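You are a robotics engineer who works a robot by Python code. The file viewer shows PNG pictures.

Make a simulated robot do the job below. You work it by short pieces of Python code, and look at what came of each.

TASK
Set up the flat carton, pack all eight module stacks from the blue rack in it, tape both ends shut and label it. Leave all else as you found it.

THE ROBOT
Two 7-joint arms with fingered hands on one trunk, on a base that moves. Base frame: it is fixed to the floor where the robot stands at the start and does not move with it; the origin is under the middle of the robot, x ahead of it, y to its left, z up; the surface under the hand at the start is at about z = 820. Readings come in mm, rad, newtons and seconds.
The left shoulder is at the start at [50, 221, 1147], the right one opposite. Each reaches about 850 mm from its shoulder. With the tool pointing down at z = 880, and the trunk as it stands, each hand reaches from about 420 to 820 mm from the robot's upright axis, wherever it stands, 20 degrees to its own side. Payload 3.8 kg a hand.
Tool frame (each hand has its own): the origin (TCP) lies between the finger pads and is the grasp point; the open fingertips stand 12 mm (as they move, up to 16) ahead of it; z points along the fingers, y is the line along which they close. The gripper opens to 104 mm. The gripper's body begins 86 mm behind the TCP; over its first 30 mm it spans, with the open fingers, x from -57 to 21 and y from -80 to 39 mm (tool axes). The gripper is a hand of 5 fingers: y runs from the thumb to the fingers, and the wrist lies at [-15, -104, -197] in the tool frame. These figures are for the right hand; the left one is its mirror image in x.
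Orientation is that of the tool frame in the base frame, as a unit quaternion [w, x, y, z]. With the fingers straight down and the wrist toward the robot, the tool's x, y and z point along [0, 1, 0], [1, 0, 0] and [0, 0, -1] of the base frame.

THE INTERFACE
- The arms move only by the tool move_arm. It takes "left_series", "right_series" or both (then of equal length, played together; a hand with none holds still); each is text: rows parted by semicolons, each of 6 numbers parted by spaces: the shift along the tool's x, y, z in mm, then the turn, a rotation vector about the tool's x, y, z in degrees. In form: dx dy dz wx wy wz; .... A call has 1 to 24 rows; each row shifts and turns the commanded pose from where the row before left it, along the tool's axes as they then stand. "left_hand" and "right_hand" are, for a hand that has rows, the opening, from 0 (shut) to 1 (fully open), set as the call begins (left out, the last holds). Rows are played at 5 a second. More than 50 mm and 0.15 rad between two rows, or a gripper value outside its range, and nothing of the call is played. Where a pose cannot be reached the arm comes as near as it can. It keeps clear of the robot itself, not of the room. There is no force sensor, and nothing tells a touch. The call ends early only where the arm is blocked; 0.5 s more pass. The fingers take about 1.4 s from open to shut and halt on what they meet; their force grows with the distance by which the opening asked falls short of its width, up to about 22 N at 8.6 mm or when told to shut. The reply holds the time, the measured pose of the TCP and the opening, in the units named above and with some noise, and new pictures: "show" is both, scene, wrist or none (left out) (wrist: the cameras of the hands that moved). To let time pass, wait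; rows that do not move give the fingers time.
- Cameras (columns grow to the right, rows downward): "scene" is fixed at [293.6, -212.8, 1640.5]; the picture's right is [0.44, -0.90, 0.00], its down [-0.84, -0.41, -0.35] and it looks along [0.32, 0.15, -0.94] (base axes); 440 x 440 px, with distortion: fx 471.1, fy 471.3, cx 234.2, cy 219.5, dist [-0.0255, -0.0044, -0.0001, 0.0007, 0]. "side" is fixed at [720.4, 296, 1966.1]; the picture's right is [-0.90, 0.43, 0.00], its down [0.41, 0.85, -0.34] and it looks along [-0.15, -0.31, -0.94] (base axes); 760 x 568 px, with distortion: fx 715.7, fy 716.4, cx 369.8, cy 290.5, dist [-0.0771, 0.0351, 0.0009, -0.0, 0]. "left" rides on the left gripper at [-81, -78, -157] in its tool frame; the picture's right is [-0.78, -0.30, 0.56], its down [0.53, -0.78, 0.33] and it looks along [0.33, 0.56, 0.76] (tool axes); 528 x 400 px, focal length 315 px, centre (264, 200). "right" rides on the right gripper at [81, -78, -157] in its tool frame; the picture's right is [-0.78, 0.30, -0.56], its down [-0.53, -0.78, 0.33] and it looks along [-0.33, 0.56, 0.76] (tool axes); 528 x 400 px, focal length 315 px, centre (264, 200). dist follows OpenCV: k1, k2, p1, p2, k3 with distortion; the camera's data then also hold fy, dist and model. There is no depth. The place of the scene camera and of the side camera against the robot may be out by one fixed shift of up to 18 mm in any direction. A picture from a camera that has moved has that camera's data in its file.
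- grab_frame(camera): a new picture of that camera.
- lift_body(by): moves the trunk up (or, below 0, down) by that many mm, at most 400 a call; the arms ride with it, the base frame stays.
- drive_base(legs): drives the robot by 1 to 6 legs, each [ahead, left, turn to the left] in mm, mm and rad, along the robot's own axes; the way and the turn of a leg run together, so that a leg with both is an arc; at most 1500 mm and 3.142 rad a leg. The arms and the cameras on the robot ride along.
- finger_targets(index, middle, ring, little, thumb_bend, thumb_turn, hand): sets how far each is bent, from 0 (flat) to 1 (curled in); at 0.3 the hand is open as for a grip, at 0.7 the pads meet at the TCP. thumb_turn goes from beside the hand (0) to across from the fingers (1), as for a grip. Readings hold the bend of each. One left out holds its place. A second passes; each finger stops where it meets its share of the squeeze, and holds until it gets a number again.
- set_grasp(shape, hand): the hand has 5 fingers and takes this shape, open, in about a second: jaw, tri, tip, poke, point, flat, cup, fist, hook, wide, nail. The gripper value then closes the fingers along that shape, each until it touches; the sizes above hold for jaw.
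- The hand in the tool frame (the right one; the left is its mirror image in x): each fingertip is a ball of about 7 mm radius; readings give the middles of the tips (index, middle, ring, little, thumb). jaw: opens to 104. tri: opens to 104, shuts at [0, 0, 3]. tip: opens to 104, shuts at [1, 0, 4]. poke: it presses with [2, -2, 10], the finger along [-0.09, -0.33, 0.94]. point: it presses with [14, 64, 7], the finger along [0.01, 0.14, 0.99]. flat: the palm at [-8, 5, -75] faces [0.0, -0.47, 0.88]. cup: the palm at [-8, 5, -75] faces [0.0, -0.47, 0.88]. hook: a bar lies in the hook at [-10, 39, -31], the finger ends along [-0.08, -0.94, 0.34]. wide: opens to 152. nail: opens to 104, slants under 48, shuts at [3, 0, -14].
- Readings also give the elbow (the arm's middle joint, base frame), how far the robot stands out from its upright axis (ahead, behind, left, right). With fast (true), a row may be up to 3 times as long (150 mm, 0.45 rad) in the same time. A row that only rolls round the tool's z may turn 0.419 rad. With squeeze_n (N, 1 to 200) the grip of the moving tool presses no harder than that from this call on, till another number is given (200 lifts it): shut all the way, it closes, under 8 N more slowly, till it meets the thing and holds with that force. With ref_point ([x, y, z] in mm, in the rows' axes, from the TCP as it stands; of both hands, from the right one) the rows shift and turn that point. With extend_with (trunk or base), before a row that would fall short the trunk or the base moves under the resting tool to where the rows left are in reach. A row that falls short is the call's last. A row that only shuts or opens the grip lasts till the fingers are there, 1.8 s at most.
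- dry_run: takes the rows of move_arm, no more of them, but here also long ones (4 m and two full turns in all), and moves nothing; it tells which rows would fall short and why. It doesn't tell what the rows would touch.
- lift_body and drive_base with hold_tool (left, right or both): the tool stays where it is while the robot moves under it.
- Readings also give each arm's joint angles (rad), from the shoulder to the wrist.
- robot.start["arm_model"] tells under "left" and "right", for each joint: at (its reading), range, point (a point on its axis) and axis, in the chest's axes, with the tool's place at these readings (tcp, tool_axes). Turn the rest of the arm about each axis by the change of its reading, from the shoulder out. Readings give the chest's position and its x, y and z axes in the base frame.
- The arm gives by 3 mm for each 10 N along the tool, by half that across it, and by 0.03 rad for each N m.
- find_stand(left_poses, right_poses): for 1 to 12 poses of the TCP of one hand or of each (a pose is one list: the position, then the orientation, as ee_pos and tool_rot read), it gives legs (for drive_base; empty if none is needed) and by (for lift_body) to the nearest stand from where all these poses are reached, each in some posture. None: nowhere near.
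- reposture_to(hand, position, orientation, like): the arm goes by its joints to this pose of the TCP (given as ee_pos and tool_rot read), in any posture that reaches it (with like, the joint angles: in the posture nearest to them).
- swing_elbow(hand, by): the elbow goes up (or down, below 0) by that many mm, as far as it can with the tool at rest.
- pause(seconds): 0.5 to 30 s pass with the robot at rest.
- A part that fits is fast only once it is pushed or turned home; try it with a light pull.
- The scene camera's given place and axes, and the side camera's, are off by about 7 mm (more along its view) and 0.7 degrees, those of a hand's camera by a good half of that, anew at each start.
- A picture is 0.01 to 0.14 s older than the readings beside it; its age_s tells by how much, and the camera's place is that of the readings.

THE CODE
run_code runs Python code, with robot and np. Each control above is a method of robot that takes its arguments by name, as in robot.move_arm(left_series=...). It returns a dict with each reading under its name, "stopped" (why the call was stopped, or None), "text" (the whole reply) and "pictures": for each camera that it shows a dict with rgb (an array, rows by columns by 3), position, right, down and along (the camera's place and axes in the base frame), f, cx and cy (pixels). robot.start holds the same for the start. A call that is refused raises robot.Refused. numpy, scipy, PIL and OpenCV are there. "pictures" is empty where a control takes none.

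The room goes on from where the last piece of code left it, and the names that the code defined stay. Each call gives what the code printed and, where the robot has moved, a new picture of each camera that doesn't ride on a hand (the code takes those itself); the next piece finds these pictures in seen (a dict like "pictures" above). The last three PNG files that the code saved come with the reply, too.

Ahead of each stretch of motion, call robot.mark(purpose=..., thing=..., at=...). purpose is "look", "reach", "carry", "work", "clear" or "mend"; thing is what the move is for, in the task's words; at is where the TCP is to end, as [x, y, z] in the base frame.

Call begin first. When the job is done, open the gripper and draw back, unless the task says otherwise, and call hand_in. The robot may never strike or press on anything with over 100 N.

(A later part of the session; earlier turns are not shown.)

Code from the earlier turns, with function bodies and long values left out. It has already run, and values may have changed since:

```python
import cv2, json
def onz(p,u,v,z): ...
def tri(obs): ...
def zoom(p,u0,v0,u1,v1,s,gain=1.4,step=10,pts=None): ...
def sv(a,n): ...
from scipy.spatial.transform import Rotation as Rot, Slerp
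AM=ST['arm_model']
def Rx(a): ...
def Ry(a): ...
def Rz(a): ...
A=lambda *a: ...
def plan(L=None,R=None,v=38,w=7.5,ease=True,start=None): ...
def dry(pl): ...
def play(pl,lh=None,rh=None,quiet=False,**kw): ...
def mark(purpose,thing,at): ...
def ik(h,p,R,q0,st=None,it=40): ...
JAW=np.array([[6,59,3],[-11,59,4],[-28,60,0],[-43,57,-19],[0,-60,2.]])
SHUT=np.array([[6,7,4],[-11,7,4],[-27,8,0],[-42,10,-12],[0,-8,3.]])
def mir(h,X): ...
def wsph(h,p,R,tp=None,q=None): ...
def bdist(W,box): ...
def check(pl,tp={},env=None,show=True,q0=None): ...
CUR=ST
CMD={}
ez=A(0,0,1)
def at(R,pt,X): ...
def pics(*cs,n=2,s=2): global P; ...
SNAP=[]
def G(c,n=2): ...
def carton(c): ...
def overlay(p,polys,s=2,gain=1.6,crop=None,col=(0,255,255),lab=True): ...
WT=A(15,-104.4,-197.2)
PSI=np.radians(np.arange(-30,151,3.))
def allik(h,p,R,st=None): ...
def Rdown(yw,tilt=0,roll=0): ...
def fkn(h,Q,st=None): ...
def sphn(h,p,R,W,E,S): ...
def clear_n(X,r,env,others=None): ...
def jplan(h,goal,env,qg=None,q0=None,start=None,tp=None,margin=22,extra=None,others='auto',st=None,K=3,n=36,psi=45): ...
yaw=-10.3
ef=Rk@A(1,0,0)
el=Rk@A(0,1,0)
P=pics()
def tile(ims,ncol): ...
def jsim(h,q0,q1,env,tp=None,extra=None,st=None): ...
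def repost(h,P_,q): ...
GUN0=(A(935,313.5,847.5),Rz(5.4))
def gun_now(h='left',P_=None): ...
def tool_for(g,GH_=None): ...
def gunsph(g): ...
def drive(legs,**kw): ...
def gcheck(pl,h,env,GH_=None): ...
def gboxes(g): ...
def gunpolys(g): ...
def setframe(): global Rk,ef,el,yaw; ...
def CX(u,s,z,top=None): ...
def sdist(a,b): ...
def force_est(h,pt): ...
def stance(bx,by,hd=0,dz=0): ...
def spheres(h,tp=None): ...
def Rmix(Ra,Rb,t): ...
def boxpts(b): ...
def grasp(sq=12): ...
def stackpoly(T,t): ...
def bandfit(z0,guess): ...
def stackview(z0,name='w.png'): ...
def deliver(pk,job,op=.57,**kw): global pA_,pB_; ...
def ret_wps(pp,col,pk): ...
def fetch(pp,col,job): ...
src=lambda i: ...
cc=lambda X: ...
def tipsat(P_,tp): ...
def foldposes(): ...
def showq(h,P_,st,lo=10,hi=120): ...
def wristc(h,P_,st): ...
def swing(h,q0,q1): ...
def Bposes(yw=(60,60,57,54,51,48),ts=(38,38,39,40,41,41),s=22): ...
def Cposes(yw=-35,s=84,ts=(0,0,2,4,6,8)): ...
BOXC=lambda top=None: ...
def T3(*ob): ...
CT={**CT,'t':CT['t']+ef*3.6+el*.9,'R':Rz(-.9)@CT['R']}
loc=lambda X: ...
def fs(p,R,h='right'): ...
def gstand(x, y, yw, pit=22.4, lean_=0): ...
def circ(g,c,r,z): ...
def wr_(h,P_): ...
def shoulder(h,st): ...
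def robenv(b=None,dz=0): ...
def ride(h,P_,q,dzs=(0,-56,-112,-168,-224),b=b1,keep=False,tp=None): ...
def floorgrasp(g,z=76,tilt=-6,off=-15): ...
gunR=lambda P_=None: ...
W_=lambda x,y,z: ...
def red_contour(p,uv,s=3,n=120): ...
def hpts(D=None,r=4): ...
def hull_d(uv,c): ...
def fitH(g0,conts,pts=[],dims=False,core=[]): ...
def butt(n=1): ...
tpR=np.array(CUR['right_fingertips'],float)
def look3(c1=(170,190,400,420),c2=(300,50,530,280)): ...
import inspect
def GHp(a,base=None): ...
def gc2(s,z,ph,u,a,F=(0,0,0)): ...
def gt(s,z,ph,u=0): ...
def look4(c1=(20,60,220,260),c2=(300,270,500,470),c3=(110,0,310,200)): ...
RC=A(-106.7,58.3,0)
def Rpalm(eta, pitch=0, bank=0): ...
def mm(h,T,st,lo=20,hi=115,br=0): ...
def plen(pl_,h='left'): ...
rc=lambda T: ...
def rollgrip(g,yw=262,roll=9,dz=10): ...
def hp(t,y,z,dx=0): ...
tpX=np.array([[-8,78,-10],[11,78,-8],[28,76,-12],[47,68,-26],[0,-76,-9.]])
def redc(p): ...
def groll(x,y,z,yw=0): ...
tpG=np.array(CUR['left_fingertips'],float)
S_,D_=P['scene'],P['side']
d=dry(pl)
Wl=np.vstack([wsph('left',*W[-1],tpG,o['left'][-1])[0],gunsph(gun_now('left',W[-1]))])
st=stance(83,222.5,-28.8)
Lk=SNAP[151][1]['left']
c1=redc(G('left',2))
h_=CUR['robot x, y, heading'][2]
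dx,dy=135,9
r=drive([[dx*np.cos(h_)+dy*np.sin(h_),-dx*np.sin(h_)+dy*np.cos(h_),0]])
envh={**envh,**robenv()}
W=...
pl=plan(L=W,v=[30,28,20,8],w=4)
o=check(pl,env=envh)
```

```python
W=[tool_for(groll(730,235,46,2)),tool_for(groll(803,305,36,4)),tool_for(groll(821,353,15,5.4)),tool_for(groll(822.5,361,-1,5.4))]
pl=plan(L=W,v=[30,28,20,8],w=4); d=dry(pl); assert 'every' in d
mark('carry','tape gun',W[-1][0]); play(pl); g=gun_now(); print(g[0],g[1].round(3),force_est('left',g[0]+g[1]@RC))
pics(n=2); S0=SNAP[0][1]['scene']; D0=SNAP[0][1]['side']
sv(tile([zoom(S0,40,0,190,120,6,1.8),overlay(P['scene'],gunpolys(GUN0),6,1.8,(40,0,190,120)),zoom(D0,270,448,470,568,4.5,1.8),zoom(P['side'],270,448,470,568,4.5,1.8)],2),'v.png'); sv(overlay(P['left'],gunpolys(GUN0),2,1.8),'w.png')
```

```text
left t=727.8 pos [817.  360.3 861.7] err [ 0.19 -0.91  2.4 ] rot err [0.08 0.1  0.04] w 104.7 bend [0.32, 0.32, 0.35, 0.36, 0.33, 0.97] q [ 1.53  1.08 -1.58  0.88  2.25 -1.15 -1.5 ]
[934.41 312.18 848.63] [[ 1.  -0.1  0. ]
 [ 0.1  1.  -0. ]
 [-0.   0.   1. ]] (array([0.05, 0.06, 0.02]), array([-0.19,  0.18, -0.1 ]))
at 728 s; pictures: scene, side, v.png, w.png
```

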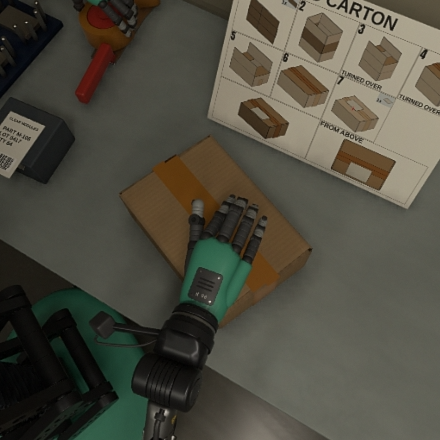

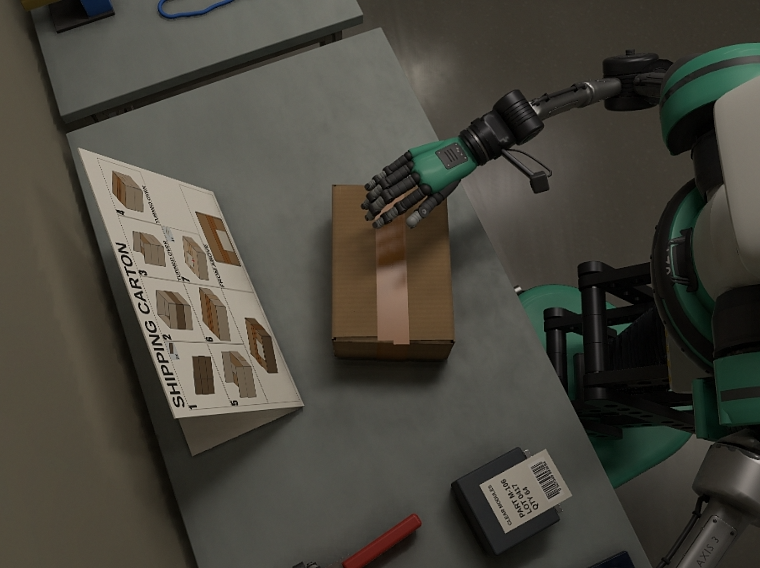

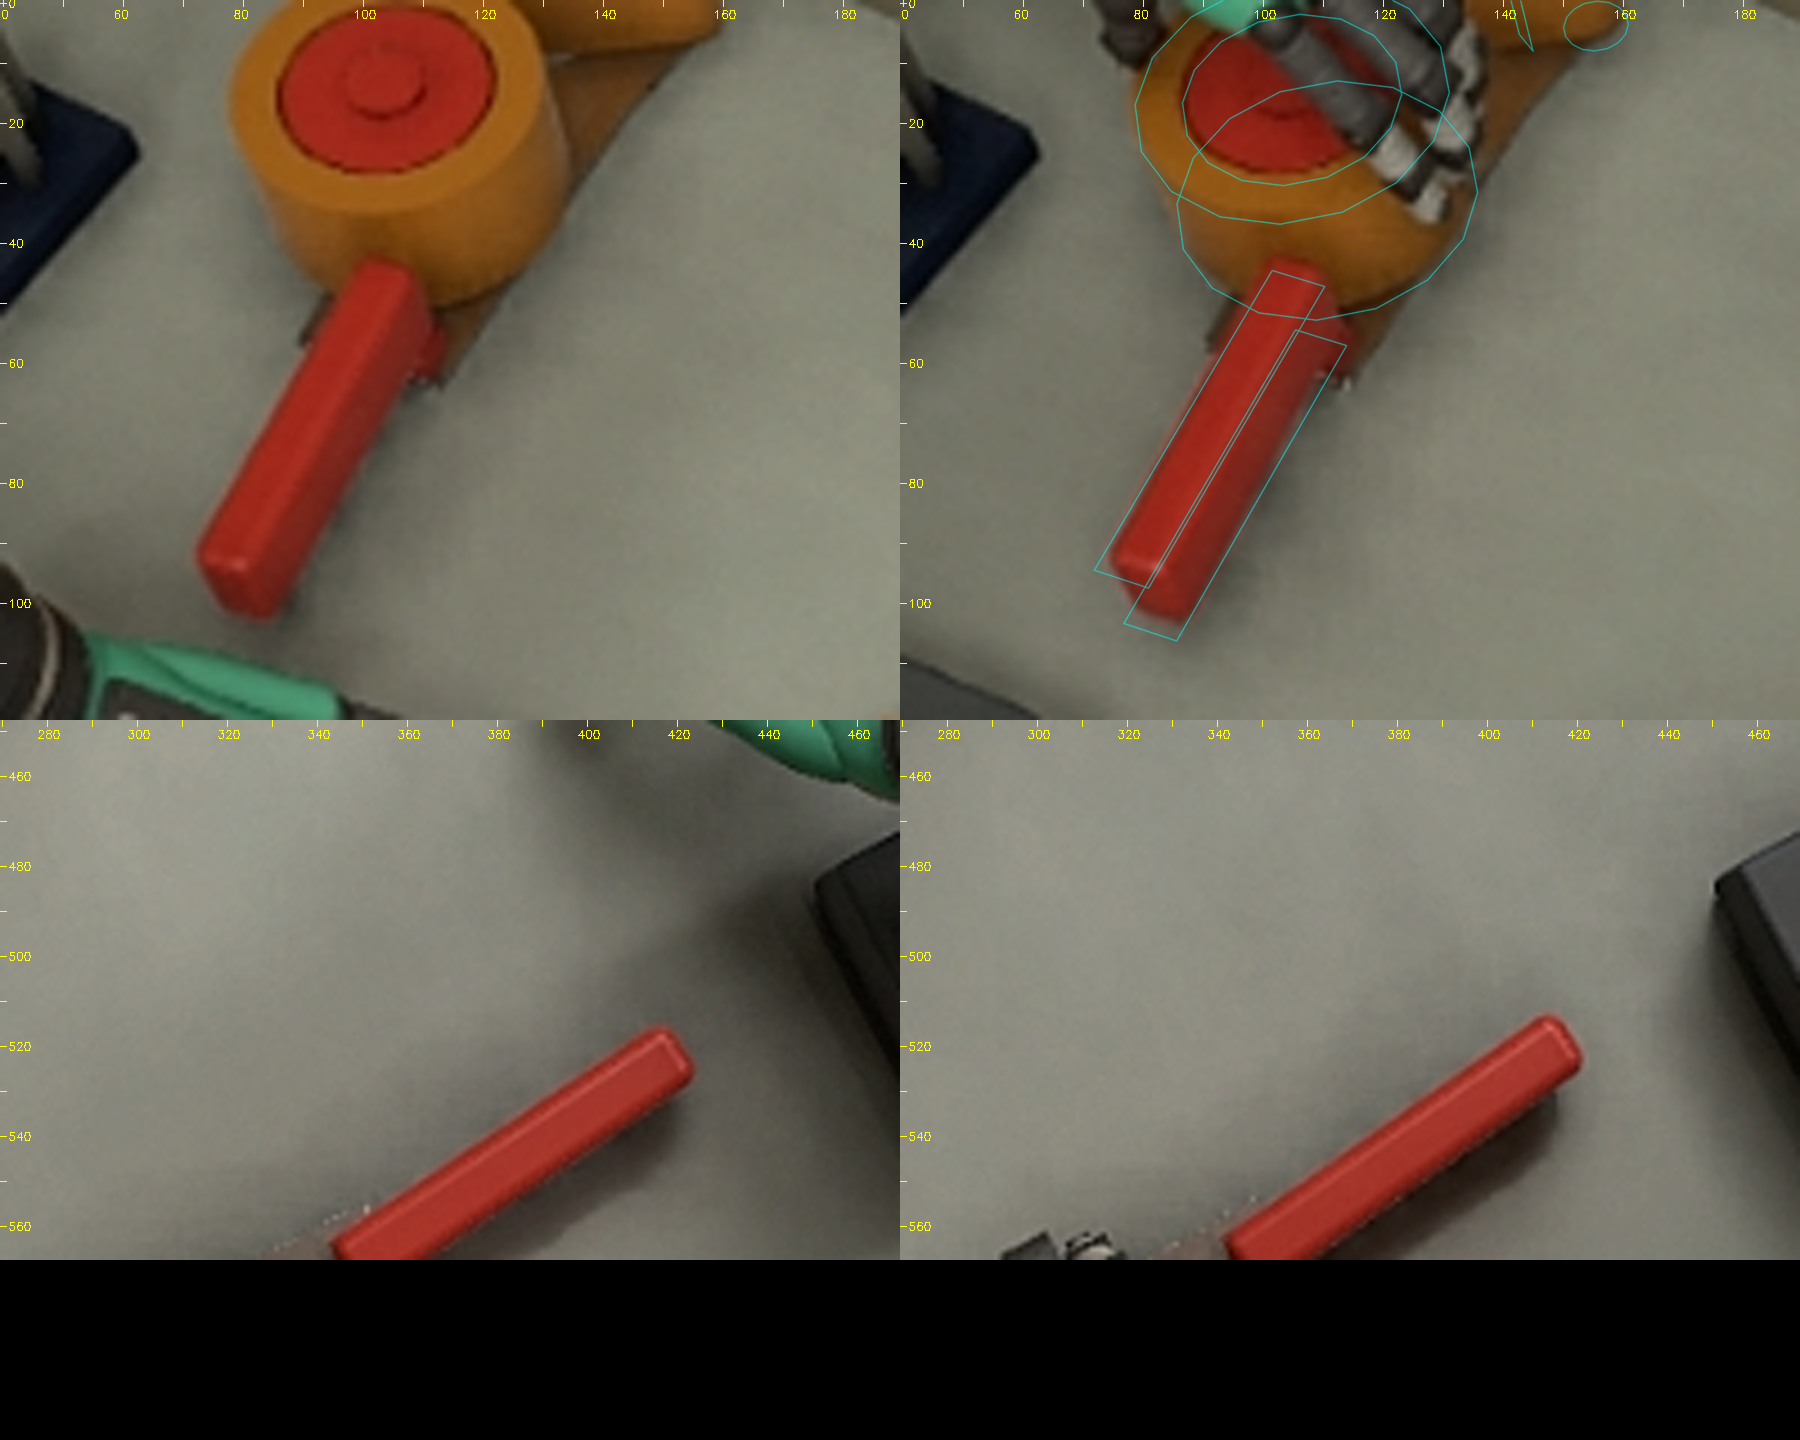

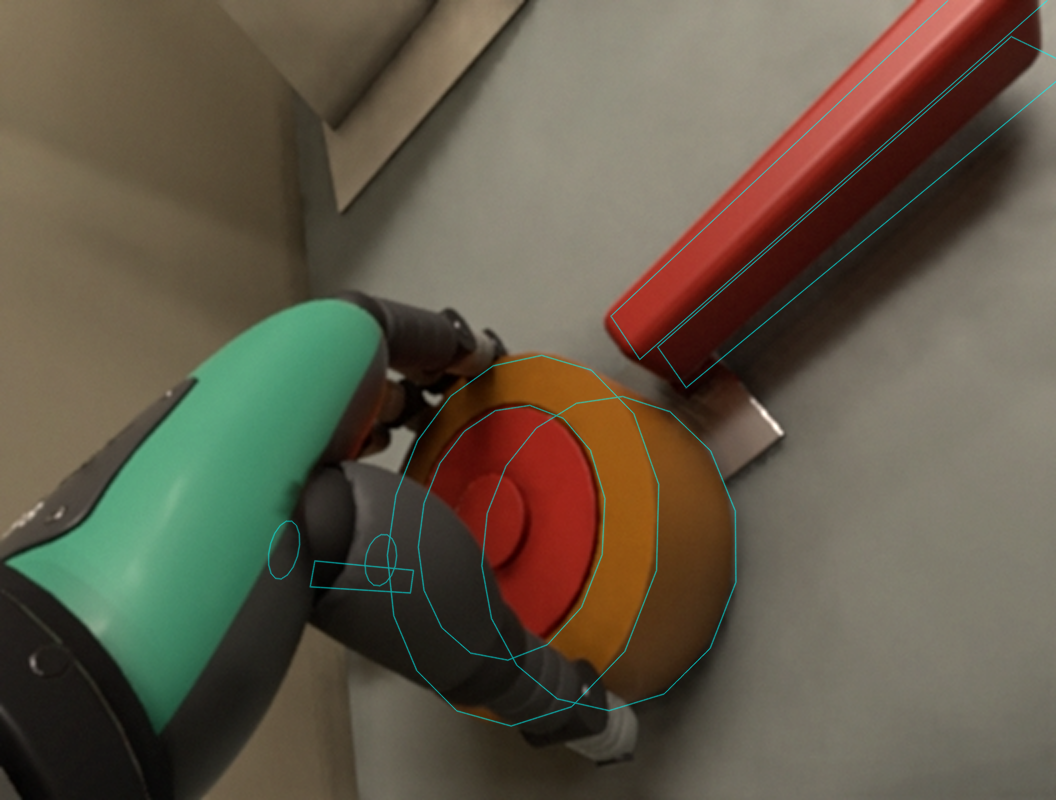

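```python
pics(n=4); S_,D_=P['scene'],P['side']
def envst(bx_,by_,hd_): return robenv([bx_,by_,np.radians(hd_)])
def armclear(h,T,st,ev,tp,lo=15,hi=110):
    Q,M,El=allik(h,*T,st); best=(-9,0,0,0)
    for i in np.where((PSI>=np.radians(lo))&(PSI<=np.radians(hi)))[0][::2]:
        W,N=wsph(h,*T,tp); w=T[0]+T[1]@mir(h,A(-15,-104,-197)); e=El[i]
        W=np.vstack([W]+[[*(w*(1-t)+e*t),28+22*t*t] for t in np.linspace(.15,1,8)])
        c=min(bdist(W,ev[n]).min() for n in ('chest','link')); c2=bdist(W[-8:],envh['table']).min(); c3=bdist(W[-8:],envh['carton']).min()
        for br in (0,1):
            sc=min(M[i,br],(min(c,c2,c3)-10)/100)
            if sc>best[0]: best=(round(float(sc),2),br,int(round(np.degrees(PSI[i]))),round(c))
    return best
tpP=SHUT+(JAW-SHUT)*.3
res=[]
for hd_ in (-29,-20,-10,0):
  for bx_ in (-110,-70,-30,10):
    for by_ in (180,225,270,315):
        st=stance(bx_,by_,hd_); ev=envst(bx_,by_,hd_)
        for e in (10,22):
            a=armclear('right',(A(437,338,894),Rpalm(e)),st,ev,tpP); a0=armclear('right',(A(437,338,894)-Rpalm(e)[:,2]*45,Rpalm(e)),st,ev,tpP); b=armclear('right',(CX(-45,-48,32),Rpalm(e+64,18)),st,ev,tpP)
            c=armclear('left',at(Rdown(yaw-45,40),A(11,66,3),CX(-45,40,5)),st,ev,mir('left',tpR))
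            res.append((min(a[0],a0[0],b[0],c[0]),bx_,by_,hd_,e,a,a0,b,c))
res.sort(reverse=True)
for r_ in res[:14]: print(r_)
print([r_ for r_ in res if r_[3]==-29][:4])
```

```text
(0.57, -110, 225, 0, 22, (0.68, 0, 87, 155), (0.57, 0, 51, 69), (0.64, 1, 87, 279), (0.68, 1, 93, 180))
(0.54, -70, 180, 0, 22, (0.54, 0, 87, 139), (0.59, 0, 87, 97), (0.71, 1, 87, 290), (0.89, 1, 93, 203))
(0.54, -110, 270, 0, 10, (0.67, 0, 105, 170), (0.55, 0, 105, 126), (0.7, 1, 81, 290), (0.54, 1, 87, 159))
(0.54, -110, 225, 0, 10, (0.54, 0, 93, 154), (0.55, 0, 105, 126), (0.76, 1, 81, 290), (0.68, 1, 93, 180))
(0.52, -70, 270, -10, 10, (0.52, 0, 93, 117), (0.53, 0, 99, 75), (0.73, 1, 87, 275), (0.88, 0, 87, 195))
(0.52, -110, 180, 0, 22, (0.52, 0, 93, 155), (0.59, 0, 93, 137), (0.71, 1, 87, 278), (0.81, 1, 93, 195))
(0.5, -70, 225, -10, 22, (0.5, 0, 93, 125), (0.58, 0, 87, 86), (0.67, 1, 93, 262), (0.87, 0, 93, 214))
(0.5, -110, 270, -10, 10, (0.5, 0, 87, 141), (0.55, 0, 87, 114), (0.64, 1, 93, 258), (0.82, 1, 87, 191))
(0.47, -30, 180, 0, 22, (0.53, 0, 87, 99), (0.47, 0, 105, 57), (0.73, 1, 81, 299), (0.8, 1, 99, 204))
(0.47, -70, 270, -10, 22, (0.63, 0, 99, 132), (0.47, 0, 57, 67), (0.59, 1, 93, 261), (0.88, 0, 87, 195))
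(0.47, -110, 225, -10, 22, (0.47, 0, 93, 150), (0.56, 0, 87, 126), (0.55, 0, 87, 246), (0.95, 1, 93, 213))
(0.46, -70, 225, 0, 22, (0.62, 0, 105, 139), (0.46, 0, 105, 97), (0.64, 1, 81, 293), (0.76, 1, 93, 187))
(0.46, -110, 270, 0, 22, (0.62, 0, 105, 176), (0.46, 0, 45, 62), (0.57, 1, 87, 278), (0.54, 1, 87, 159))
(0.45, -70, 315, -10, 10, (0.6, 0, 63, 92), (0.45, 0, 57, 62), (0.65, 1, 87, 273), (0.73, 0, 93, 184))
[(0.22, -30, 270, -29, 22, (0.37, 0, 81, 60), (0.22, 0, 57, 32), (0.37, 1, 105, 209), (0.52, 0, 15, 66)), (0.2, -70, 270, -29, 10, (0.2, 0, 87, 75), (0.24, 0, 99, 34), (0.34, 0, 57, 195), (0.65, 0, 21, 97)), (0.18, -70, 225, -29, 22, (0.18, 0, 75, 83), (0.29, 0, 75, 46), (0.18, 1, 105, 189), (0.57, 0, 15, 93)), (0.1, -30, 315, -29, 10, (0.4, 0, 75, 55), (0.1, 0, 57, 20), (0.45, 0, 75, 220), (0.62, 0, 99, 216))]
at 728 s; pictures: none, as the robot has not moved
```

```python
Hh=cv2.getPerspectiveTransform(np.float32([[722,693],[978,803],[900,950],[655,840]]),np.float32([[131.5,91.5],[-131.5,91.5],[-131.5,-91.5],[131.5,-91.5]]))
print(cv2.perspectiveTransform(np.float32([[[757,808],[860,852],[830,912],[727,866]]]),Hh).round(1))
sv(tile([zoom(S_,320,130,405,200,12,1.5),overlay(S_,carton(CT),4,1.6,(110,120,330,330))],2),'v.png')
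S1,D1=SNAP[153][1]['scene'],SNAP[153][1]['side']
sv(tile([zoom(S1,110,120,225,215,8,1.8),zoom(S1,205,235,320,330,8,1.8),zoom(D1,320,310,460,370,6.5,1.8),zoom(D1,320,170,460,230,6.5,1.8)],2),'w.png')
```

```text
[[[ 53.4 -10.1]
  [-54.5  -8.7]
  [-54.9 -84.6]
  [ 55.5 -84.8]]]
at 728 s; pictures: w.png
```

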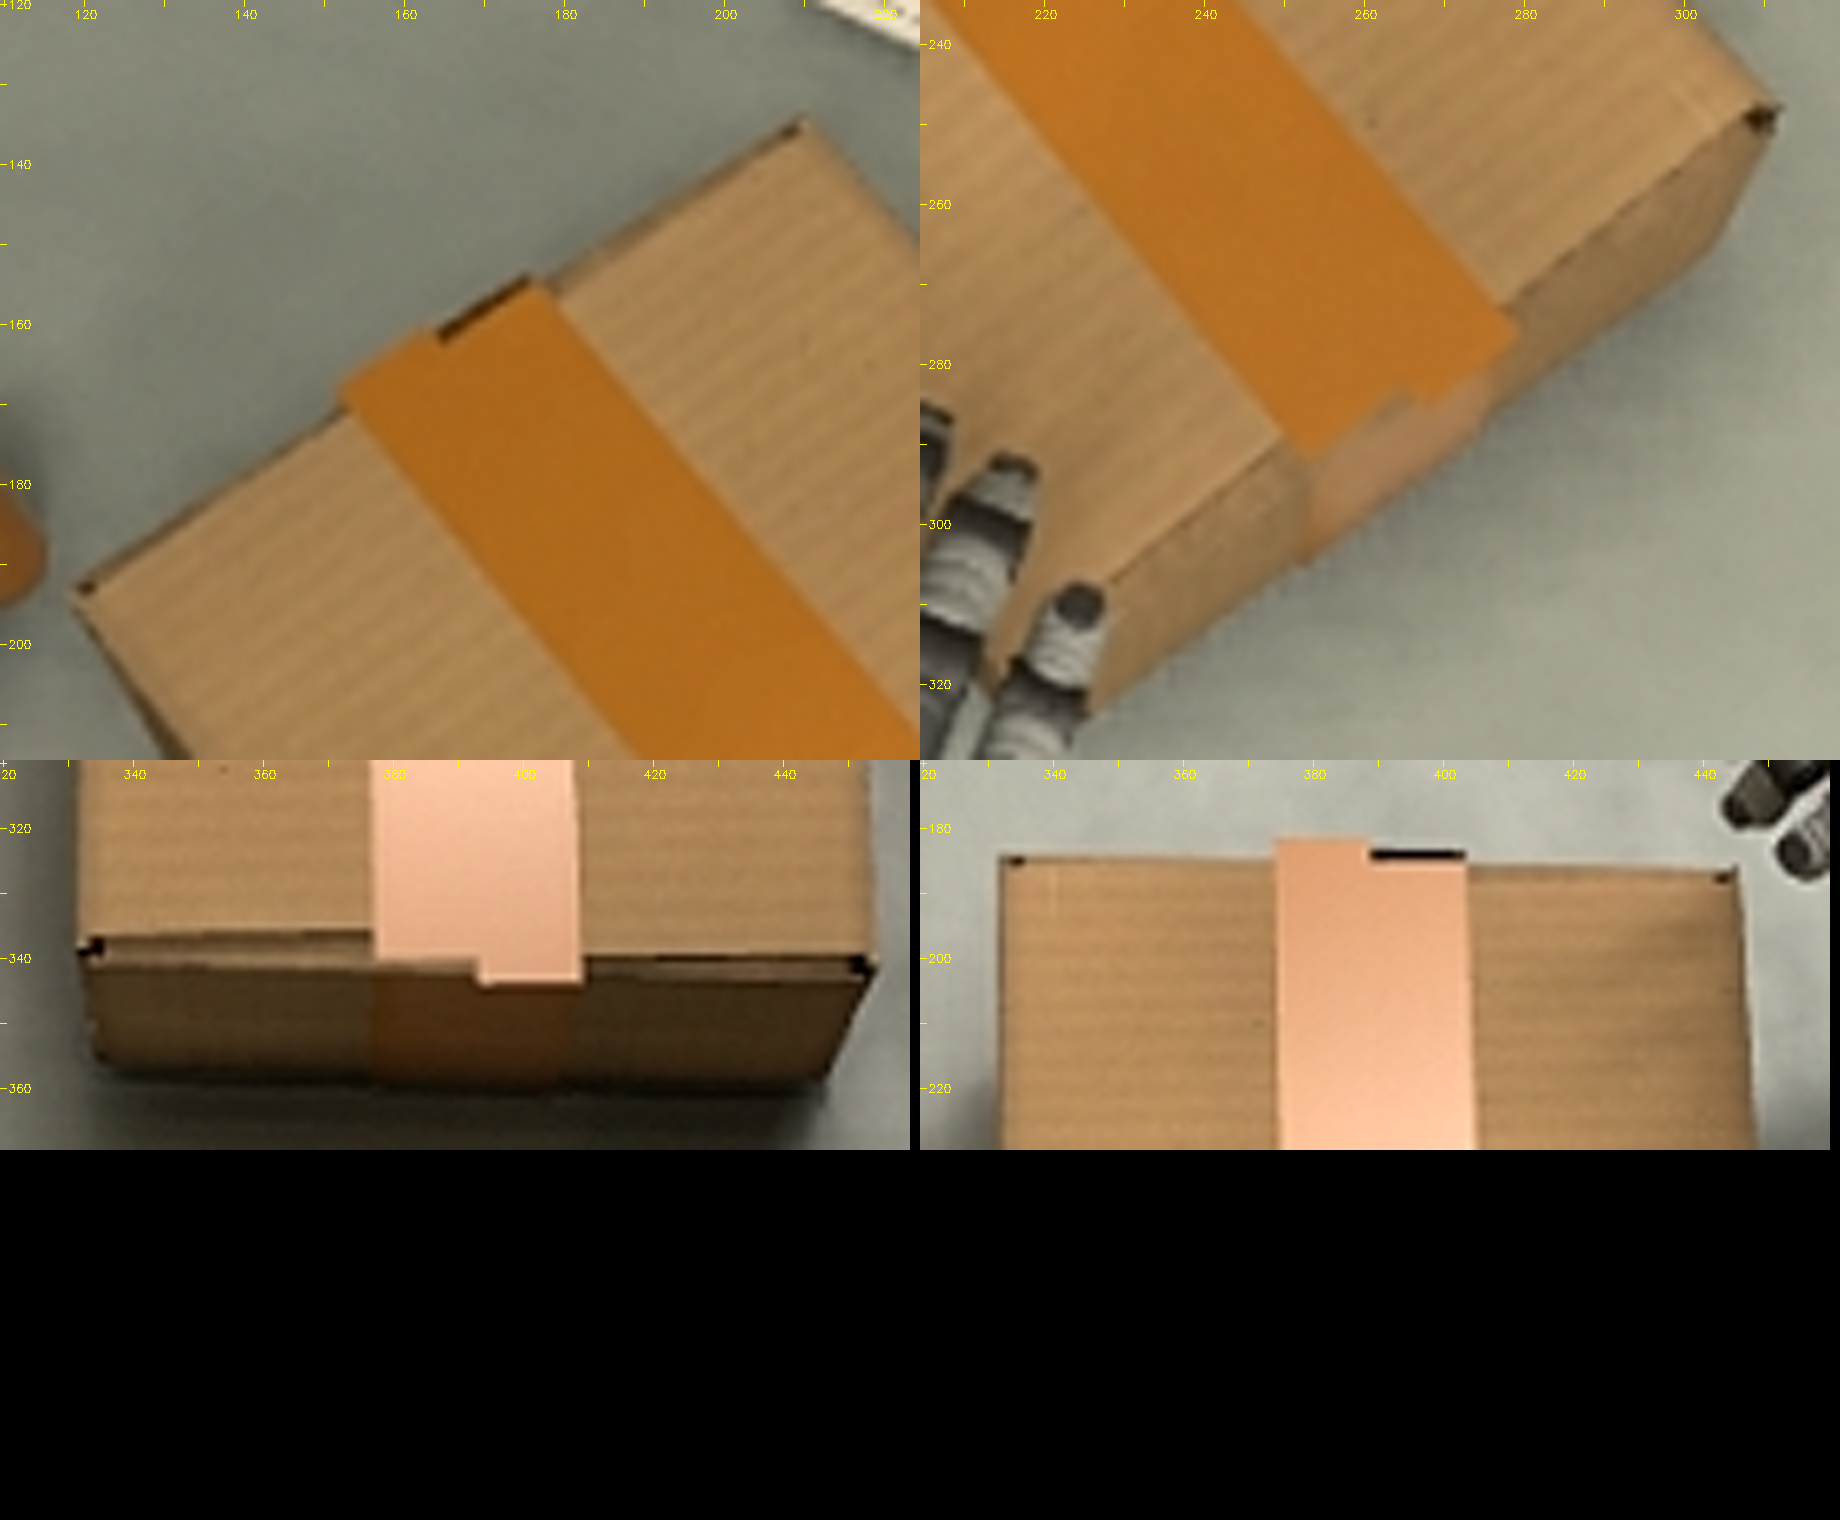

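```python
X={k:T3((S1,*a),(D1,*b)) for k,(a,b) in {'nl':((120.3,193),(451.5,340.8)),'fl':((208.3,135.8),(334.3,338.2)),'fr':((309.5,249.3),(334.3,185))}.items()}
X['nr']=onz(D1,443,187.7,np.mean([x[2] for x in X.values()])); print({k:cc(v).round(1).tolist() for k,v in X.items()})
c_=np.mean([cc(v)[0] for v in X.values()],0); e_=cc(X['nl'])[0]+cc(X['fl'])[0]-cc(X['nr'])[0]-cc(X['fr'])[0]; dy_=np.degrees(np.arctan2(-e_[0],e_[1])); print(c_,dy_)
CT={**CT,'t':CT['t']+ef*c_[0]+el*c_[1],'R':Rz(dy_)@CT['R']}; setframe(); print(CX(0,0,0),yaw); envh['carton']=BOXC()
NB=(-55,250,-14); st2=stance(*NB); b0=CUR['robot x, y, heading']; h0=np.degrees(b0[2])
def toNow(T): Rr=Rz(h0-NB[2]); return (A(b0[0],b0[1],0)+Rr@(T[0]-A(NB[0],NB[1],0)),Rr@T[1])
def toNew(T,t=1.):
    Rr=Rz((NB[2]-h0)*t); o=A(b0[0],b0[1],0); return (o+(A(NB[0],NB[1],0)-o)*t+Rr@(T[0]-o),Rr@T[1])
ETA=20; RP=Rpalm(ETA+1.2); PIN=(A(436.5,338,894),RP); PRE=(PIN[0]-RP[:,2]*42,RP)
ev=envst(*NB); print(armclear('right',PIN,st2,ev,tpP),armclear('right',PRE,st2,ev,tpP),armclear('right',(CX(-45,-48,34),Rpalm(ETA+64,20)),st2,ev,tpP))
UPR=(PRE[0]+A(5,-35,55),Rz(8)@RP); TR_=toNow(UPR); print(TR_[0]); showq('right',TR_,CUR)
Q,M,El=allik('right',*TR_); print(np.c_[np.degrees(PSI),M[:,0],M[:,1]][10::4].round(2).tolist())
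LP=at(Rdown(yaw-45,40),A(11,66,3),CX(-45,40,5)); print(LP[0],LP[0]+LP[1]@WT); showq('left',LP,st2)
```

```text
{'nl': [[-96.3, 131.2, -4.2]], 'fl': [[80.9, 127.9, -3.5]], 'fr': [[86.1, -131.6, -7.3]], 'nr': [[-91.1, -126.6, -5.0]]}
[-5.09  0.23 -4.99] 1.1576798123815508
yaw -25.0 [505.49 -56.31 872.  ] {'Am': 90, 'Dm': 90, 'Bm': 90, 'Cm': 90, 'Bp': 90, 'Cp': 90, 'Ap': 92, 'Dp': 93} 88.2
[505.49 -56.31 926.  ] -24.951909987390632
(0.52, 0, 81, 106) (0.53, 0, 105, 72) (0.65, 1, 93, 258)
[532.94 143.53 949.  ]
    br0 m0.36 psi 51 [0.66, 0.22, -1.07, 2.15, 0.17, -1.33, -2.6] | br1 m0.17 psi120 [1.8, 0.31, -1.93, 2.15, -2.69, 1.0, 1.56]
[[0.0, 0.08, -0.12], [12.0, -0.1, -0.2], [24.0, -0.0, -0.27], [36.0, 0.18, -0.21], [48.0, 0.35, -0.13], [60.0, 0.36, -0.06], [72.0, 0.36, 0.01], [84.0, 0.36, 0.06], [96.0, 0.36, 0.11], [108.0, 0.36, 0.15], [120.0, 0.36, 0.17], [132.0, 0.36, 0.18], [144.0, 0.36, 0.16]]
[453.23  44.48 890.87] [396.45 243.83 974.83]
    br0 m0.76 psi 42 [0.59, 0.37, -0.69, 1.76, 1.02, -0.56, -0.43] | br1 m0.60 psi108 [1.61, 0.63, -1.94, 1.76, 2.27, 0.27, -0.81]
at 728 s; pictures: none, as the robot has not moved
```

```python
def trk(h,seq,q,st):
    o=[];me=0
    for p,R in seq:
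        q,e=ik(h,p,R,q,st); o.append(q); me=max(me,e)
    return np.array(o),me
Q,M,El=allik('right',*TR_)
RPL=(CX(-47,-46,34),Rz(yaw+90)@Ry(20)@Rpalm(ETA))
for ps,br in ((66,0),(85,0),(110,1)):
    qb=Q[np.abs(PSI-np.radians(ps)).argmin(),br]
    pp=plan(R=[PRE,PIN,(PIN[0]+A(-40,-10,50),RP),(A(425,130,1000),Rmix(RP,RPL[1],.5)),RPL],v=25,w=6,start={'right':toNew(TR_)})
    q,me=trk('right',pp['right'],qb,st2); print(ps,br,'err %.1f'%me); print(q[::5].round(2))
envp={k:v for k,v in envh.items()}; envp.update({'g'+k:v for k,v in gboxes(GUN0).items()})
qb=Q[np.abs(PSI-np.radians(75)).argmin(),0]
LU=(A(772,322,968),Rmix(CMD['left'][1],toNow(at(Rdown(yaw-75,40),A(11,66,3),CX(-45,40,5)))[1],.5))
Wl=wsph('left',*LU,tpX,np.array(CUR['left_joint angles']))[0]
wr=jplan('right',TR_,envp,qg=qb,tp=tpR,margin=28,others=Wl); pR=plan(R=wr,v=36,w=8); o=check(pR,env=envp); print(dry(pR),[w[0].round().tolist() for w in wr])
pL=plan(L=[(CMD['left'][0]+A(-3,0,32),CMD['left'][1]),LU],v=[12,24],w=5); oL=check(pL,tp={'left':tpX},env=envp); print(dry(pL))
WL=wsph('left',*LU,tpX,oL['left'][-1])[0]; WR=wsph('right',*TR_,JAW,o['right'][-1])[0]
for nm,WW in (('left',WL),('right',WR)):
    f=lambda t:np.c_[np.array([toNew((w[:3],np.eye(3)),t)[0] for w in WW]),WW[:,3]]
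    print(nm,{n:round(min(bdist(f(t),b).min() for t in np.linspace(0,1,11))) for n,b in envp.items() if n not in('base','link','chest')})
print('hand-hand',sdist(WL,WR))
```

```text
66 0 err 178.8
[[ 0.85  0.29 -1.25  2.12  0.19 -1.29 -2.37]
 [ 0.76  0.07 -1.28  1.91 -0.02 -1.33 -2.31]
 [ 1.05  0.42 -1.18  2.18  0.58 -1.28 -2.5 ]
 [ 1.96  0.88 -1.87  2.11  1.57 -0.65 -2.96]
 [ 0.94  0.77 -0.57  1.79  1.57 -1.57 -2.96]
 [ 1.01  0.73 -0.49  1.4   1.57 -1.91 -2.96]]
85 0 err 178.8
[[ 1.16  0.35 -1.48  2.12  0.29 -1.22 -2.09]
 [ 1.08  0.13 -1.5   1.91  0.14 -1.31 -2.01]
 [ 1.31  0.49 -1.39  2.18  0.66 -1.15 -2.3 ]
 [ 1.96  0.88 -1.87  2.11  1.57 -0.65 -2.96]
 [ 0.94  0.77 -0.57  1.79  1.57 -1.57 -2.96]
 [ 1.01  0.73 -0.49  1.4   1.57 -1.91 -2.96]]
110 1 err 0.3
[[ 1.64  0.3  -1.85  2.12 -2.74  1.08  1.48]
 [ 1.54  0.08 -1.84  1.91 -2.78  1.2   1.55]
 [ 1.14  0.45 -1.25  2.18 -2.53  1.24  0.72]
 [ 0.91  0.65 -0.73  2.1  -1.97  1.32 -0.05]
 [ 1.03  0.78 -0.66  1.7  -1.52  1.54 -0.72]
 [ 1.32  0.76 -0.96  1.14 -1.35  1.75 -1.3 ]]
jplan right len 257 mm 186 deg clear short by 0 min -8 qg [ 1.04  0.36 -1.35  2.15  0.3  -1.25 -2.25]
right 24 rows, ik err 0.3 q [ 1.42  0.39 -1.65  2.15  0.4  -1.13 -1.92] {'carton': (-7, 'thumb', 23)}
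hand-hand 289 at row 23
every row is in reach [[479.0, -52.0, 974.0], [486.0, -8.0, 973.0], [493.0, 33.0, 970.0], [500.0, 73.0, 966.0], [509.0, 109.0, 961.0], [520.0, 136.0, 955.0], [533.0, 144.0, 949.0]]
left 9 rows, ik err 0.2 q [ 1.49  1.08 -1.27  0.84  2.41 -1.53 -1.56] {'rack': (24, 'ttip', 2), 'ggroll': (11, 'ttip', 0), 'ggfront': (20, 'tip', 0)}
hand-hand 395 at row 8
every row is in reach
left {'table': 124, 'board': 171, 'rack': 48, 'carton': 259, 'label': 122, 'dispb': 110, 'gghandle': 103, 'ggroll': 69, 'ggfront': 113, 'ggplate': 122}
right {'table': 51, 'board': 199, 'rack': 165, 'carton': 7, 'label': 10, 'dispb': 22, 'gghandle': 167, 'ggroll': 275, 'ggfront': 360, 'ggplate': 268}
hand-hand (np.float64(227.12192019486568), np.int64(6), np.int64(34))
at 728 s; pictures: scene, side
```

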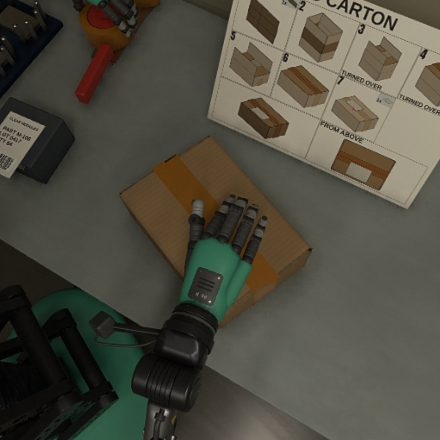

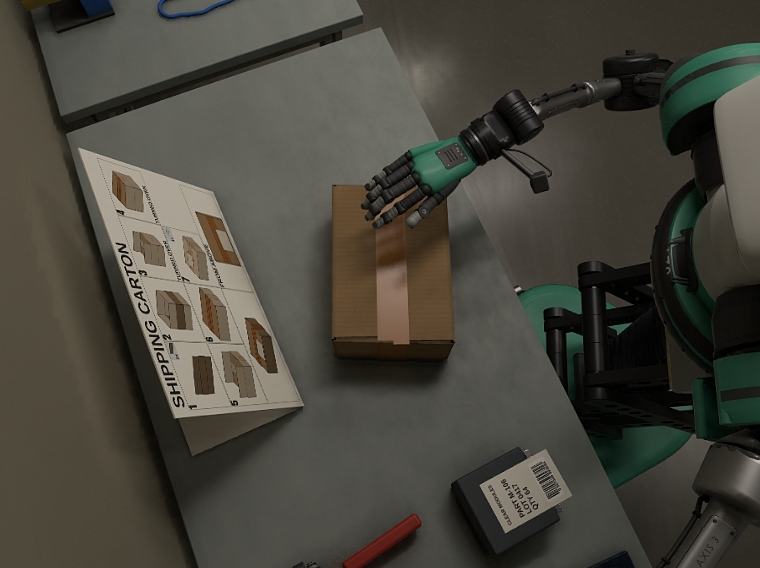

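```python
def labpath(h,e):
    Rp_=Rpalm(e+1.2); sg=1 if h=='right' else -1
    pin=(A(436.5,338 if e<25 else 325,894),Rp_); Rpl=Rz(yaw+90*sg)@Ry(20)@Rpalm(e); pl_=(CX(-47,-46*sg,34),Rpl)
    K=[(pin[0]-Rp_[:,2]*42,Rp_),pin,(pin[0]+A(-35,-8,45),Rp_)]
    for t in (.25,.5,.75): K.append((K[2][0]*(1-t)+pl_[0]*t+ez*50*np.sin(np.pi*t),Rmix(Rp_,Rpl,t)))
    return K+[pl_]
KP=np.where((PSI>=np.radians(20))&(PSI<=np.radians(112)))[0][::2]
def pathscore(h,K,b):
    st=stance(*b); ev=envst(*b); out=[]; D=[]
    for T in K:
        Q,M,El=allik(h,*T,st); W,N=wsph(h,*T,mir(h,tpP)); w=T[0]+T[1]@mir(h,A(-15,-104,-197)); c0=min(bdist(W,ev[n]).min() for n in ('chest','link')); cs=[]
        for i in KP:
            F=np.array([[*(w*(1-t)+El[i]*t),28+22*t*t] for t in (.15,.4,.7,1)]); cs.append(min([c0]+[bdist(F,b_).min() for b_ in (ev['chest'],ev['link'],envh['table'],envh['carton'],envh['dispb'])]))
        D.append((Q[KP],np.minimum(np.nan_to_num(M[KP],nan=-9),(np.array(cs)[:,None]-5)/100)))
    for br in (0,1):
        V=D[0][1][:,br]
        for (Qa,_),(Qb,Mb) in zip(D[:-1],D[1:]):
            ok=np.abs(Qa[:,None,br]-Qb[None,:,br]).max(2)<1.15; V=np.minimum(np.where(ok,V[:,None],-9).max(0),Mb[:,br])
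        out.append(round(float(V.max()),2))
    return out
res=[]
for h,es in (('right',(0,12,24)),('left',(0,15,30))):
  for e in es:
    K=labpath(h,e)
    for hd_ in (-29,-15,0):
      for bx_ in (-190,-140,-90,-40):
        for by_ in (130,180,230,280):
            s_=pathscore(h,K,(bx_,by_,hd_)); res.append((max(s_),h,e,bx_,by_,hd_,s_))
res.sort(reverse=True)
for h in ('right','left'):
    for r_ in [x for x in res if x[1]==h][:8]: print(r_)
    print([x for x in res if x[1]==h and x[5]==-29][:3]); print([x for x in res if x[1]==h and x[3]>=-90][:3])
```

```text
(0.2, 'right', 24, -190, 130, 0, [-9.0, 0.2])
(0.19, 'right', 0, -140, 180, 0, [-9.0, 0.19])
(0.19, 'right', 0, -190, 230, 0, [-9.0, 0.19])
(0.18, 'right', 0, -190, 180, 0, [-9.0, 0.18])
(0.17, 'right', 12, -190, 180, 0, [-9.0, 0.17])
(0.17, 'right', 0, -90, 180, 0, [-9.0, 0.17])
(0.17, 'right', 0, -190, 280, 0, [-9.0, 0.17])
(0.16, 'right', 12, -140, 130, 0, [-9.0, 0.16])
[(0.07, 'right', 0, -90, 280, -29, [-9.0, 0.07]), (0.06, 'right', 24, -40, 180, -29, [-9.0, 0.06]), (0.05, 'right', 24, -40, 230, -29, [-9.0, 0.05])]
[(0.17, 'right', 0, -90, 180, 0, [-9.0, 0.17]), (0.15, 'right', 0, -90, 230, 0, [-9.0, 0.15]), (0.14, 'right', 12, -90, 130, 0, [-9.0, 0.14])]
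(0.33, 'left', 30, -190, 180, -15, [-9.0, 0.33])
(0.31, 'left', 30, -190, 130, -15, [-9.0, 0.31])
(0.27, 'left', 30, -140, 180, 0, [-9.0, 0.27])
(0.27, 'left', 30, -190, 230, -15, [-9.0, 0.27])
(0.27, 'left', 15, -190, 280, -29, [-9.0, 0.27])
(0.26, 'left', 30, -140, 130, 0, [-9.0, 0.26])
(0.26, 'left', 30, -190, 230, -29, [-9.0, 0.26])
(0.24, 'left', 30, -190, 130, 0, [-9.0, 0.24])
[(0.27, 'left', 15, -190, 280, -29, [-9.0, 0.27]), (0.26, 'left', 30, -190, 230, -29, [-9.0, 0.26]), (0.22, 'left', 30, -190, 180, -29, [-9.0, 0.22])]
[(0.22, 'left', 30, -90, 130, 0, [-9.0, 0.22]), (0.15, 'left', 30, -90, 180, 0, [-9.0, 0.15]), (0.15, 'left', 15, -90, 280, -15, [-9.0, 0.15])]
at 728 s; pictures: none, as the robot has not moved
```

```python
def envst(bx_,by_,hd_,dz=0): return robenv([bx_,by_,np.radians(hd_)],dz)
res=[]
for e in (15,25,35):
    K=labpath('left',e)
    for dz in (0,100):
      for hd_ in (-29,-20,-10):
        for bx_ in (-240,-200,-160,-120):
          for by_ in (140,180,220,260):
            b=(bx_,by_,hd_,dz); s_=pathscore('left',K,b); st=stance(*b)
            pr_=armclear('right',at(Rdown(yaw+60,40),A(-11,66,3),CX(-47,-42,5)),st,envst(*b),tpR,lo=10,hi=70)
            res.append((min(max(s_),pr_[0]),e,b,s_,pr_))
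res.sort(reverse=True)
for r_ in res[:10]: print(r_)
print()
for r_ in [x for x in res if x[2][3]==0][:8]: print(r_)
print()
for r_ in [x for x in res if x[2][2]==-29][:6]: print(r_)
```

```text
(0.38, 35, (-240, 180, -20, 0), [-9.0, 0.38], (0.63, 0, 30, 143))
(0.37, 35, (-240, 140, -20, 0), [-9.0, 0.37], (0.71, 1, 66, 190))
(0.36, 35, (-200, 140, -10, 0), [-9.0, 0.36], (0.93, 0, 60, 229))
(0.35, 35, (-200, 140, -20, 0), [-9.0, 0.35], (0.94, 0, 60, 193))
(0.34, 35, (-240, 140, -29, 0), [-9.0, 0.34], (0.44, 1, 66, 160))
(0.33, 35, (-240, 220, -20, 0), [-9.0, 0.33], (0.51, 1, 66, 201))
(0.33, 35, (-240, 180, -29, 0), [-9.0, 0.33], (0.33, 0, 12, 118))
(0.33, 25, (-200, 220, -20, 0), [-9.0, 0.33], (0.77, 1, 66, 216))
(0.31, 35, (-200, 180, -10, 0), [-9.0, 0.31], (1.0, 1, 66, 246))
(0.3, 35, (-200, 180, -20, 0), [-9.0, 0.3], (0.87, 0, 42, 167))

(0.38, 35, (-240, 180, -20, 0), [-9.0, 0.38], (0.63, 0, 30, 143))
(0.37, 35, (-240, 140, -20, 0), [-9.0, 0.37], (0.71, 1, 66, 190))
(0.36, 35, (-200, 140, -10, 0), [-9.0, 0.36], (0.93, 0, 60, 229))
(0.35, 35, (-200, 140, -20, 0), [-9.0, 0.35], (0.94, 0, 60, 193))
(0.34, 35, (-240, 140, -29, 0), [-9.0, 0.34], (0.44, 1, 66, 160))
(0.33, 35, (-240, 220, -20, 0), [-9.0, 0.33], (0.51, 1, 66, 201))
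(0.33, 35, (-240, 180, -29, 0), [-9.0, 0.33], (0.33, 0, 12, 118))
(0.33, 25, (-200, 220, -20, 0), [-9.0, 0.33], (0.77, 1, 66, 216))

(0.34, 35, (-240, 140, -29, 0), [-9.0, 0.34], (0.44, 1, 66, 160))
(0.33, 35, (-240, 180, -29, 0), [-9.0, 0.33], (0.33, 0, 12, 118))
(0.29, 25, (-200, 260, -29, 0), [-9.0, 0.29], (0.37, 0, 12, 133))
(0.29, 25, (-200, 220, -29, 0), [-9.0, 0.29], (0.53, 0, 24, 128))
(0.27, 25, (-240, 180, -29, 0), [-9.0, 0.27], (0.33, 0, 12, 118))
(0.25, 35, (-200, 220, -29, 0), [-9.0, 0.25], (0.53, 0, 24, 128))
at 728 s; pictures: none, as the robot has not moved
```

```python
NB=(-195,228,-22); st2=stance(*NB); ev=envst(*NB)
ETA=20; RP=Rpalm(ETA+1.2); PIN=(A(434.3,344,894),RP); PRE=(PIN[0]-RP[:,2]*48,RP)
print(pathscore('left',labpath('left',ETA),NB))
for T in labpath('left',ETA):
    Q,M,El=allik('left',*T,st2); i=KP[M[KP,1].argmax()]; print(T[0].round(),round(np.degrees(PSI[i])),M[i,1].round(2),Q[i,1].round(2),Q[i,0].round(2))
Q,M,El=allik('left',*PRE,st2); print(np.c_[np.degrees(PSI),M[:,1]][KP].round(2).tolist())
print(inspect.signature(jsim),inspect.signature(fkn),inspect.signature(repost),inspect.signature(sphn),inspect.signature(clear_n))
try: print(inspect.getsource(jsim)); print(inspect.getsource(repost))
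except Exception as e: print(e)
print(np.array(AM['left']['range']))
```

```text
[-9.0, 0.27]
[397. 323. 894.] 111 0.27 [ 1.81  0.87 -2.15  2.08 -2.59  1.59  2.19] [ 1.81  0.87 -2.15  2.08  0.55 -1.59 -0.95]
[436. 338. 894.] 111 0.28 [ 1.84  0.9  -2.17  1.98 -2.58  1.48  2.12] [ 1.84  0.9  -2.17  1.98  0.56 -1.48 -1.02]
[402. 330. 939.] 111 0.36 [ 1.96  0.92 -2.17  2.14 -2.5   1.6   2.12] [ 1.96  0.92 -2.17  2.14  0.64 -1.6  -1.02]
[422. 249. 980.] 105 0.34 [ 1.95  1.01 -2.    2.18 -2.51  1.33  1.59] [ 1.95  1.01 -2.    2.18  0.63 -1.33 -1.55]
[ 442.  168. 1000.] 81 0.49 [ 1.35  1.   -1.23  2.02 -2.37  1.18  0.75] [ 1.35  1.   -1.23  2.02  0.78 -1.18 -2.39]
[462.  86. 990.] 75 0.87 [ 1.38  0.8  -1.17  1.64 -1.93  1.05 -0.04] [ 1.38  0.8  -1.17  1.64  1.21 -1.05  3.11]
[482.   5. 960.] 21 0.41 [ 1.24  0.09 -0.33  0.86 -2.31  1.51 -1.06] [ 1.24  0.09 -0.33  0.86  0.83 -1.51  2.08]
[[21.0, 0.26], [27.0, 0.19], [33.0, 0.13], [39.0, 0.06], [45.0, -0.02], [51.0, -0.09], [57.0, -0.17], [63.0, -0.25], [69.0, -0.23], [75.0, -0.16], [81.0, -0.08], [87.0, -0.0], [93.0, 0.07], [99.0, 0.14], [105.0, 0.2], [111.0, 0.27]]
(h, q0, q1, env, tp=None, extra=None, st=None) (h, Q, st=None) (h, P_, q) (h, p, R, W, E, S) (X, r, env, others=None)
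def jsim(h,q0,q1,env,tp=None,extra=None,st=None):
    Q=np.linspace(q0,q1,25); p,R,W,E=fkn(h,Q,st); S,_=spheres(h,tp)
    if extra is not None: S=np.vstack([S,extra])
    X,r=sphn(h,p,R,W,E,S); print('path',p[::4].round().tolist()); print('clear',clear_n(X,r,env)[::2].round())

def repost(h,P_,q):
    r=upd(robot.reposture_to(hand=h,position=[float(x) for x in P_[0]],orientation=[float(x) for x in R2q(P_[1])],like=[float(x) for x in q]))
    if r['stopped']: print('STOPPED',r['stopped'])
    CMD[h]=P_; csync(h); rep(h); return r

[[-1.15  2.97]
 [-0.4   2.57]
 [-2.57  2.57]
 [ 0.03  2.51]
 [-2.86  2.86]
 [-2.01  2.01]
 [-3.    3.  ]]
at 728 s; pictures: none, as the robot has not moved
```

```python
envn={**envp,**ev}
PRE2=(PRE[0]+A(-8,-3,22),RP)
Q,M,El=allik('left',*PRE2,st2); qg=Q[np.abs(PSI-np.radians(114)).argmin(),1]; print(qg.round(2),M[np.abs(PSI-np.radians(114)).argmin()])
q0=np.array(CUR['left_joint angles'])
for LU in ((A(772,322,968),CMD['left'][1]),(A(740,215,1010),Rx(40)@CMD['left'][1]),(A(760,200,1040),Rz(-30)@Rx(45)@CMD['left'][1]),(A(740,215,1030),Rz(-50)@Rx(60)@CMD['left'][1])):
    pL=plan(L=[(CMD['left'][0]+A(-3,0,32),CMD['left'][1]),LU],v=[12,28],w=6); oL=check(pL,tp={'left':tpX},env=envp); print(toNew(LU)[0].round())
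    jsim('left',oL['left'][-1],qg,envn,tpX,st=st2)
```

```text
[ 1.93  0.87 -2.22  2.16 -2.52  1.62  2.22] [0.35 0.34]
left 8 rows, ik err 0.2 q [ 1.81  1.25 -1.65  1.29  2.11 -1.19 -1.16] {'rack': (24, 'ttip', 2), 'ggroll': (11, 'ttip', 0), 'ggfront': (19, 'tip', 0)}
hand-hand 390 at row 7
[480. 407. 968.]
path [[477.0, 409.0, 966.0], [578.0, 403.0, 968.0], [593.0, 275.0, 1030.0], [459.0, 131.0, 1003.0], [315.0, 147.0, 880.0], [317.0, 269.0, 824.0], [382.0, 324.0, 916.0]]
clear [ 70.  42.  71. 103. 101.  95.  89.  85.  76.  47.  55.   6.   8.]
left 12 rows, ik err 0.2 q [ 2.06  0.66 -1.92  1.15  1.76 -1.55 -0.69] {'rack': (24, 'ttip', 2), 'ggroll': (11, 'ttip', 0), 'ggfront': (20, 'tip', 0)}
hand-hand 274 at row 11
[ 461.  297. 1010.]
path [[459.0, 299.0, 1008.0], [583.0, 266.0, 1026.0], [586.0, 138.0, 1068.0], [450.0, 40.0, 1009.0], [325.0, 98.0, 881.0], [331.0, 240.0, 829.0], [382.0, 324.0, 916.0]]
clear [ 78.  82. 137. 143. 137. 122.  75.  56.  66.  57.  44.  -4.   8.]
left 14 rows, ik err 0.2 q [ 2.09  0.61 -1.9   1.14  1.72 -1.58 -1.19] {'rack': (24, 'ttip', 2), 'ggroll': (11, 'ttip', 0), 'ggfront': (20, 'tip', 0)}
hand-hand 263 at row 13
[ 482.  284. 1040.]
path [[480.0, 286.0, 1038.0], [594.0, 253.0, 1068.0], [590.0, 126.0, 1104.0], [454.0, 27.0, 1034.0], [331.0, 85.0, 893.0], [335.0, 232.0, 833.0], [382.0, 324.0, 916.0]]
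clear [101. 103. 143. 147. 151. 133.  80.  69.  62.  64.  42.  -5.   8.]
left 17 rows, ik err 0.2 q [ 2.12  0.76 -1.93  1.56  1.45 -1.57 -1.27] {'rack': (24, 'ttip', 2), 'ggroll': (11, 'ttip', 0), 'ggfront': (20, 'tip', 0)}
hand-hand 248 at row 16
[ 461.  297. 1030.]
path [[459.0, 299.0, 1028.0], [546.0, 221.0, 1069.0], [510.0, 91.0, 1096.0], [376.0, 20.0, 1023.0], [286.0, 90.0, 890.0], [320.0, 230.0, 835.0], [382.0, 324.0, 916.0]]
clear [ 66.  92. 103. 116. 128. 112. 108. 100. 100.  70.  58.   2.   8.]
at 728 s; pictures: none, as the robot has not moved
```

```python
from scipy.optimize import minimize
Sx,_=spheres('left',tpX); RG_=np.array(AM['left']['range'])
LFT=(CMD['left'][0]+A(-3,0,36),CMD['left'][1]); ql=check(plan(L=[LFT]),env=envp,show=False)['left'][-1]
envA={k:v for k,v in envp.items() if k not in('gghandle','ggfront','ggplate','base','link')}; envB={k:v for k,v in envn.items() if k not in('gghandle','ggfront','ggplate','base')}
def legs(x):
    qa=np.r_[x[:5],-.22,x[5]]; qb=np.r_[x[6:11],.32,x[11]]; return qa,qb
def evalp(x,show=False):
    qa,qb=legs(x); J=0
    for (qs,qe,st,en,n) in ((ql,qa,None,envA,9),(qa,qb,st2,envB,13),(qb,qg,st2,envB,11)):
        Q=np.linspace(qs,qe,n); p,R,W,E=fkn('left',Q,st); X,r_=sphn('left',p,R,W,E,Sx); c=clear_n(X,r_,en)
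        need=np.full(n,50.)
        if qs is ql: need[:3]=(5,20,35)
        if qe is qg: need[-3:]=(30,15,5)
        L=np.linalg.norm(np.diff(p,axis=0),axis=1).sum(); rr=Rot.from_matrix(R); An=(rr[:-1].inv()*rr[1:]).magnitude().sum()
        J+=L+110*An+70*np.linalg.norm((qe-qs)[:4])+8*np.maximum(0,need-c).sum()+3000*(np.maximum(0,.3-(Q-RG_[:,0]))+np.maximum(0,.3-(RG_[:,1]-Q))).max()+2000*max(0,Q[:,1].max()-1.35)
        if show: print('len %d ang %d'%(L,np.degrees(An)),p[::2].round().tolist(),c.round())
    if show: print(qa.round(2),qb.round(2))
    return J
x0=np.r_[1.6,1.0,-1.6,1.2,2.0,-1.4, 1.7,1.0,-1.8,1.5,-2.3,2.3]
s=minimize(evalp,x0,method='Powell',options=dict(maxfev=5000,xtol=.02,ftol=.002)); print(s.fun); evalp(s.x,True); xa=s.x
```

```text
1561.095295179136
len 175 ang 45 [[814.0, 361.0, 895.0], [835.0, 326.0, 920.0], [846.0, 293.0, 948.0], [848.0, 265.0, 980.0], [840.0, 244.0, 1012.0]] [25. 31. 40. 50. 61. 72. 83. 95. 92.]
len 346 ang 51 [[555.0, 339.0, 1011.0], [569.0, 331.0, 1070.0], [566.0, 307.0, 1146.0], [538.0, 271.0, 1212.0], [499.0, 238.0, 1250.0], [471.0, 223.0, 1266.0], [465.0, 231.0, 1286.0]] [ 84. 108. 137. 169. 197. 219. 240. 259. 277. 285. 281. 276. 271.]
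len 422 ang 118 [[465.0, 231.0, 1286.0], [461.0, 217.0, 1147.0], [446.0, 239.0, 1037.0], [426.0, 274.0, 964.0], [405.0, 306.0, 927.0], [382.0, 324.0, 916.0]] [271. 265. 220. 153. 112.  96.  69.  47.  27.  15.   8.]
[ 1.88  1.35 -1.87  1.6   2.41 -0.22 -1.58] [ 2.46  1.28 -1.91  1.86 -1.44  0.32  2.32]
at 728 s; pictures: none, as the robot has not moved
```

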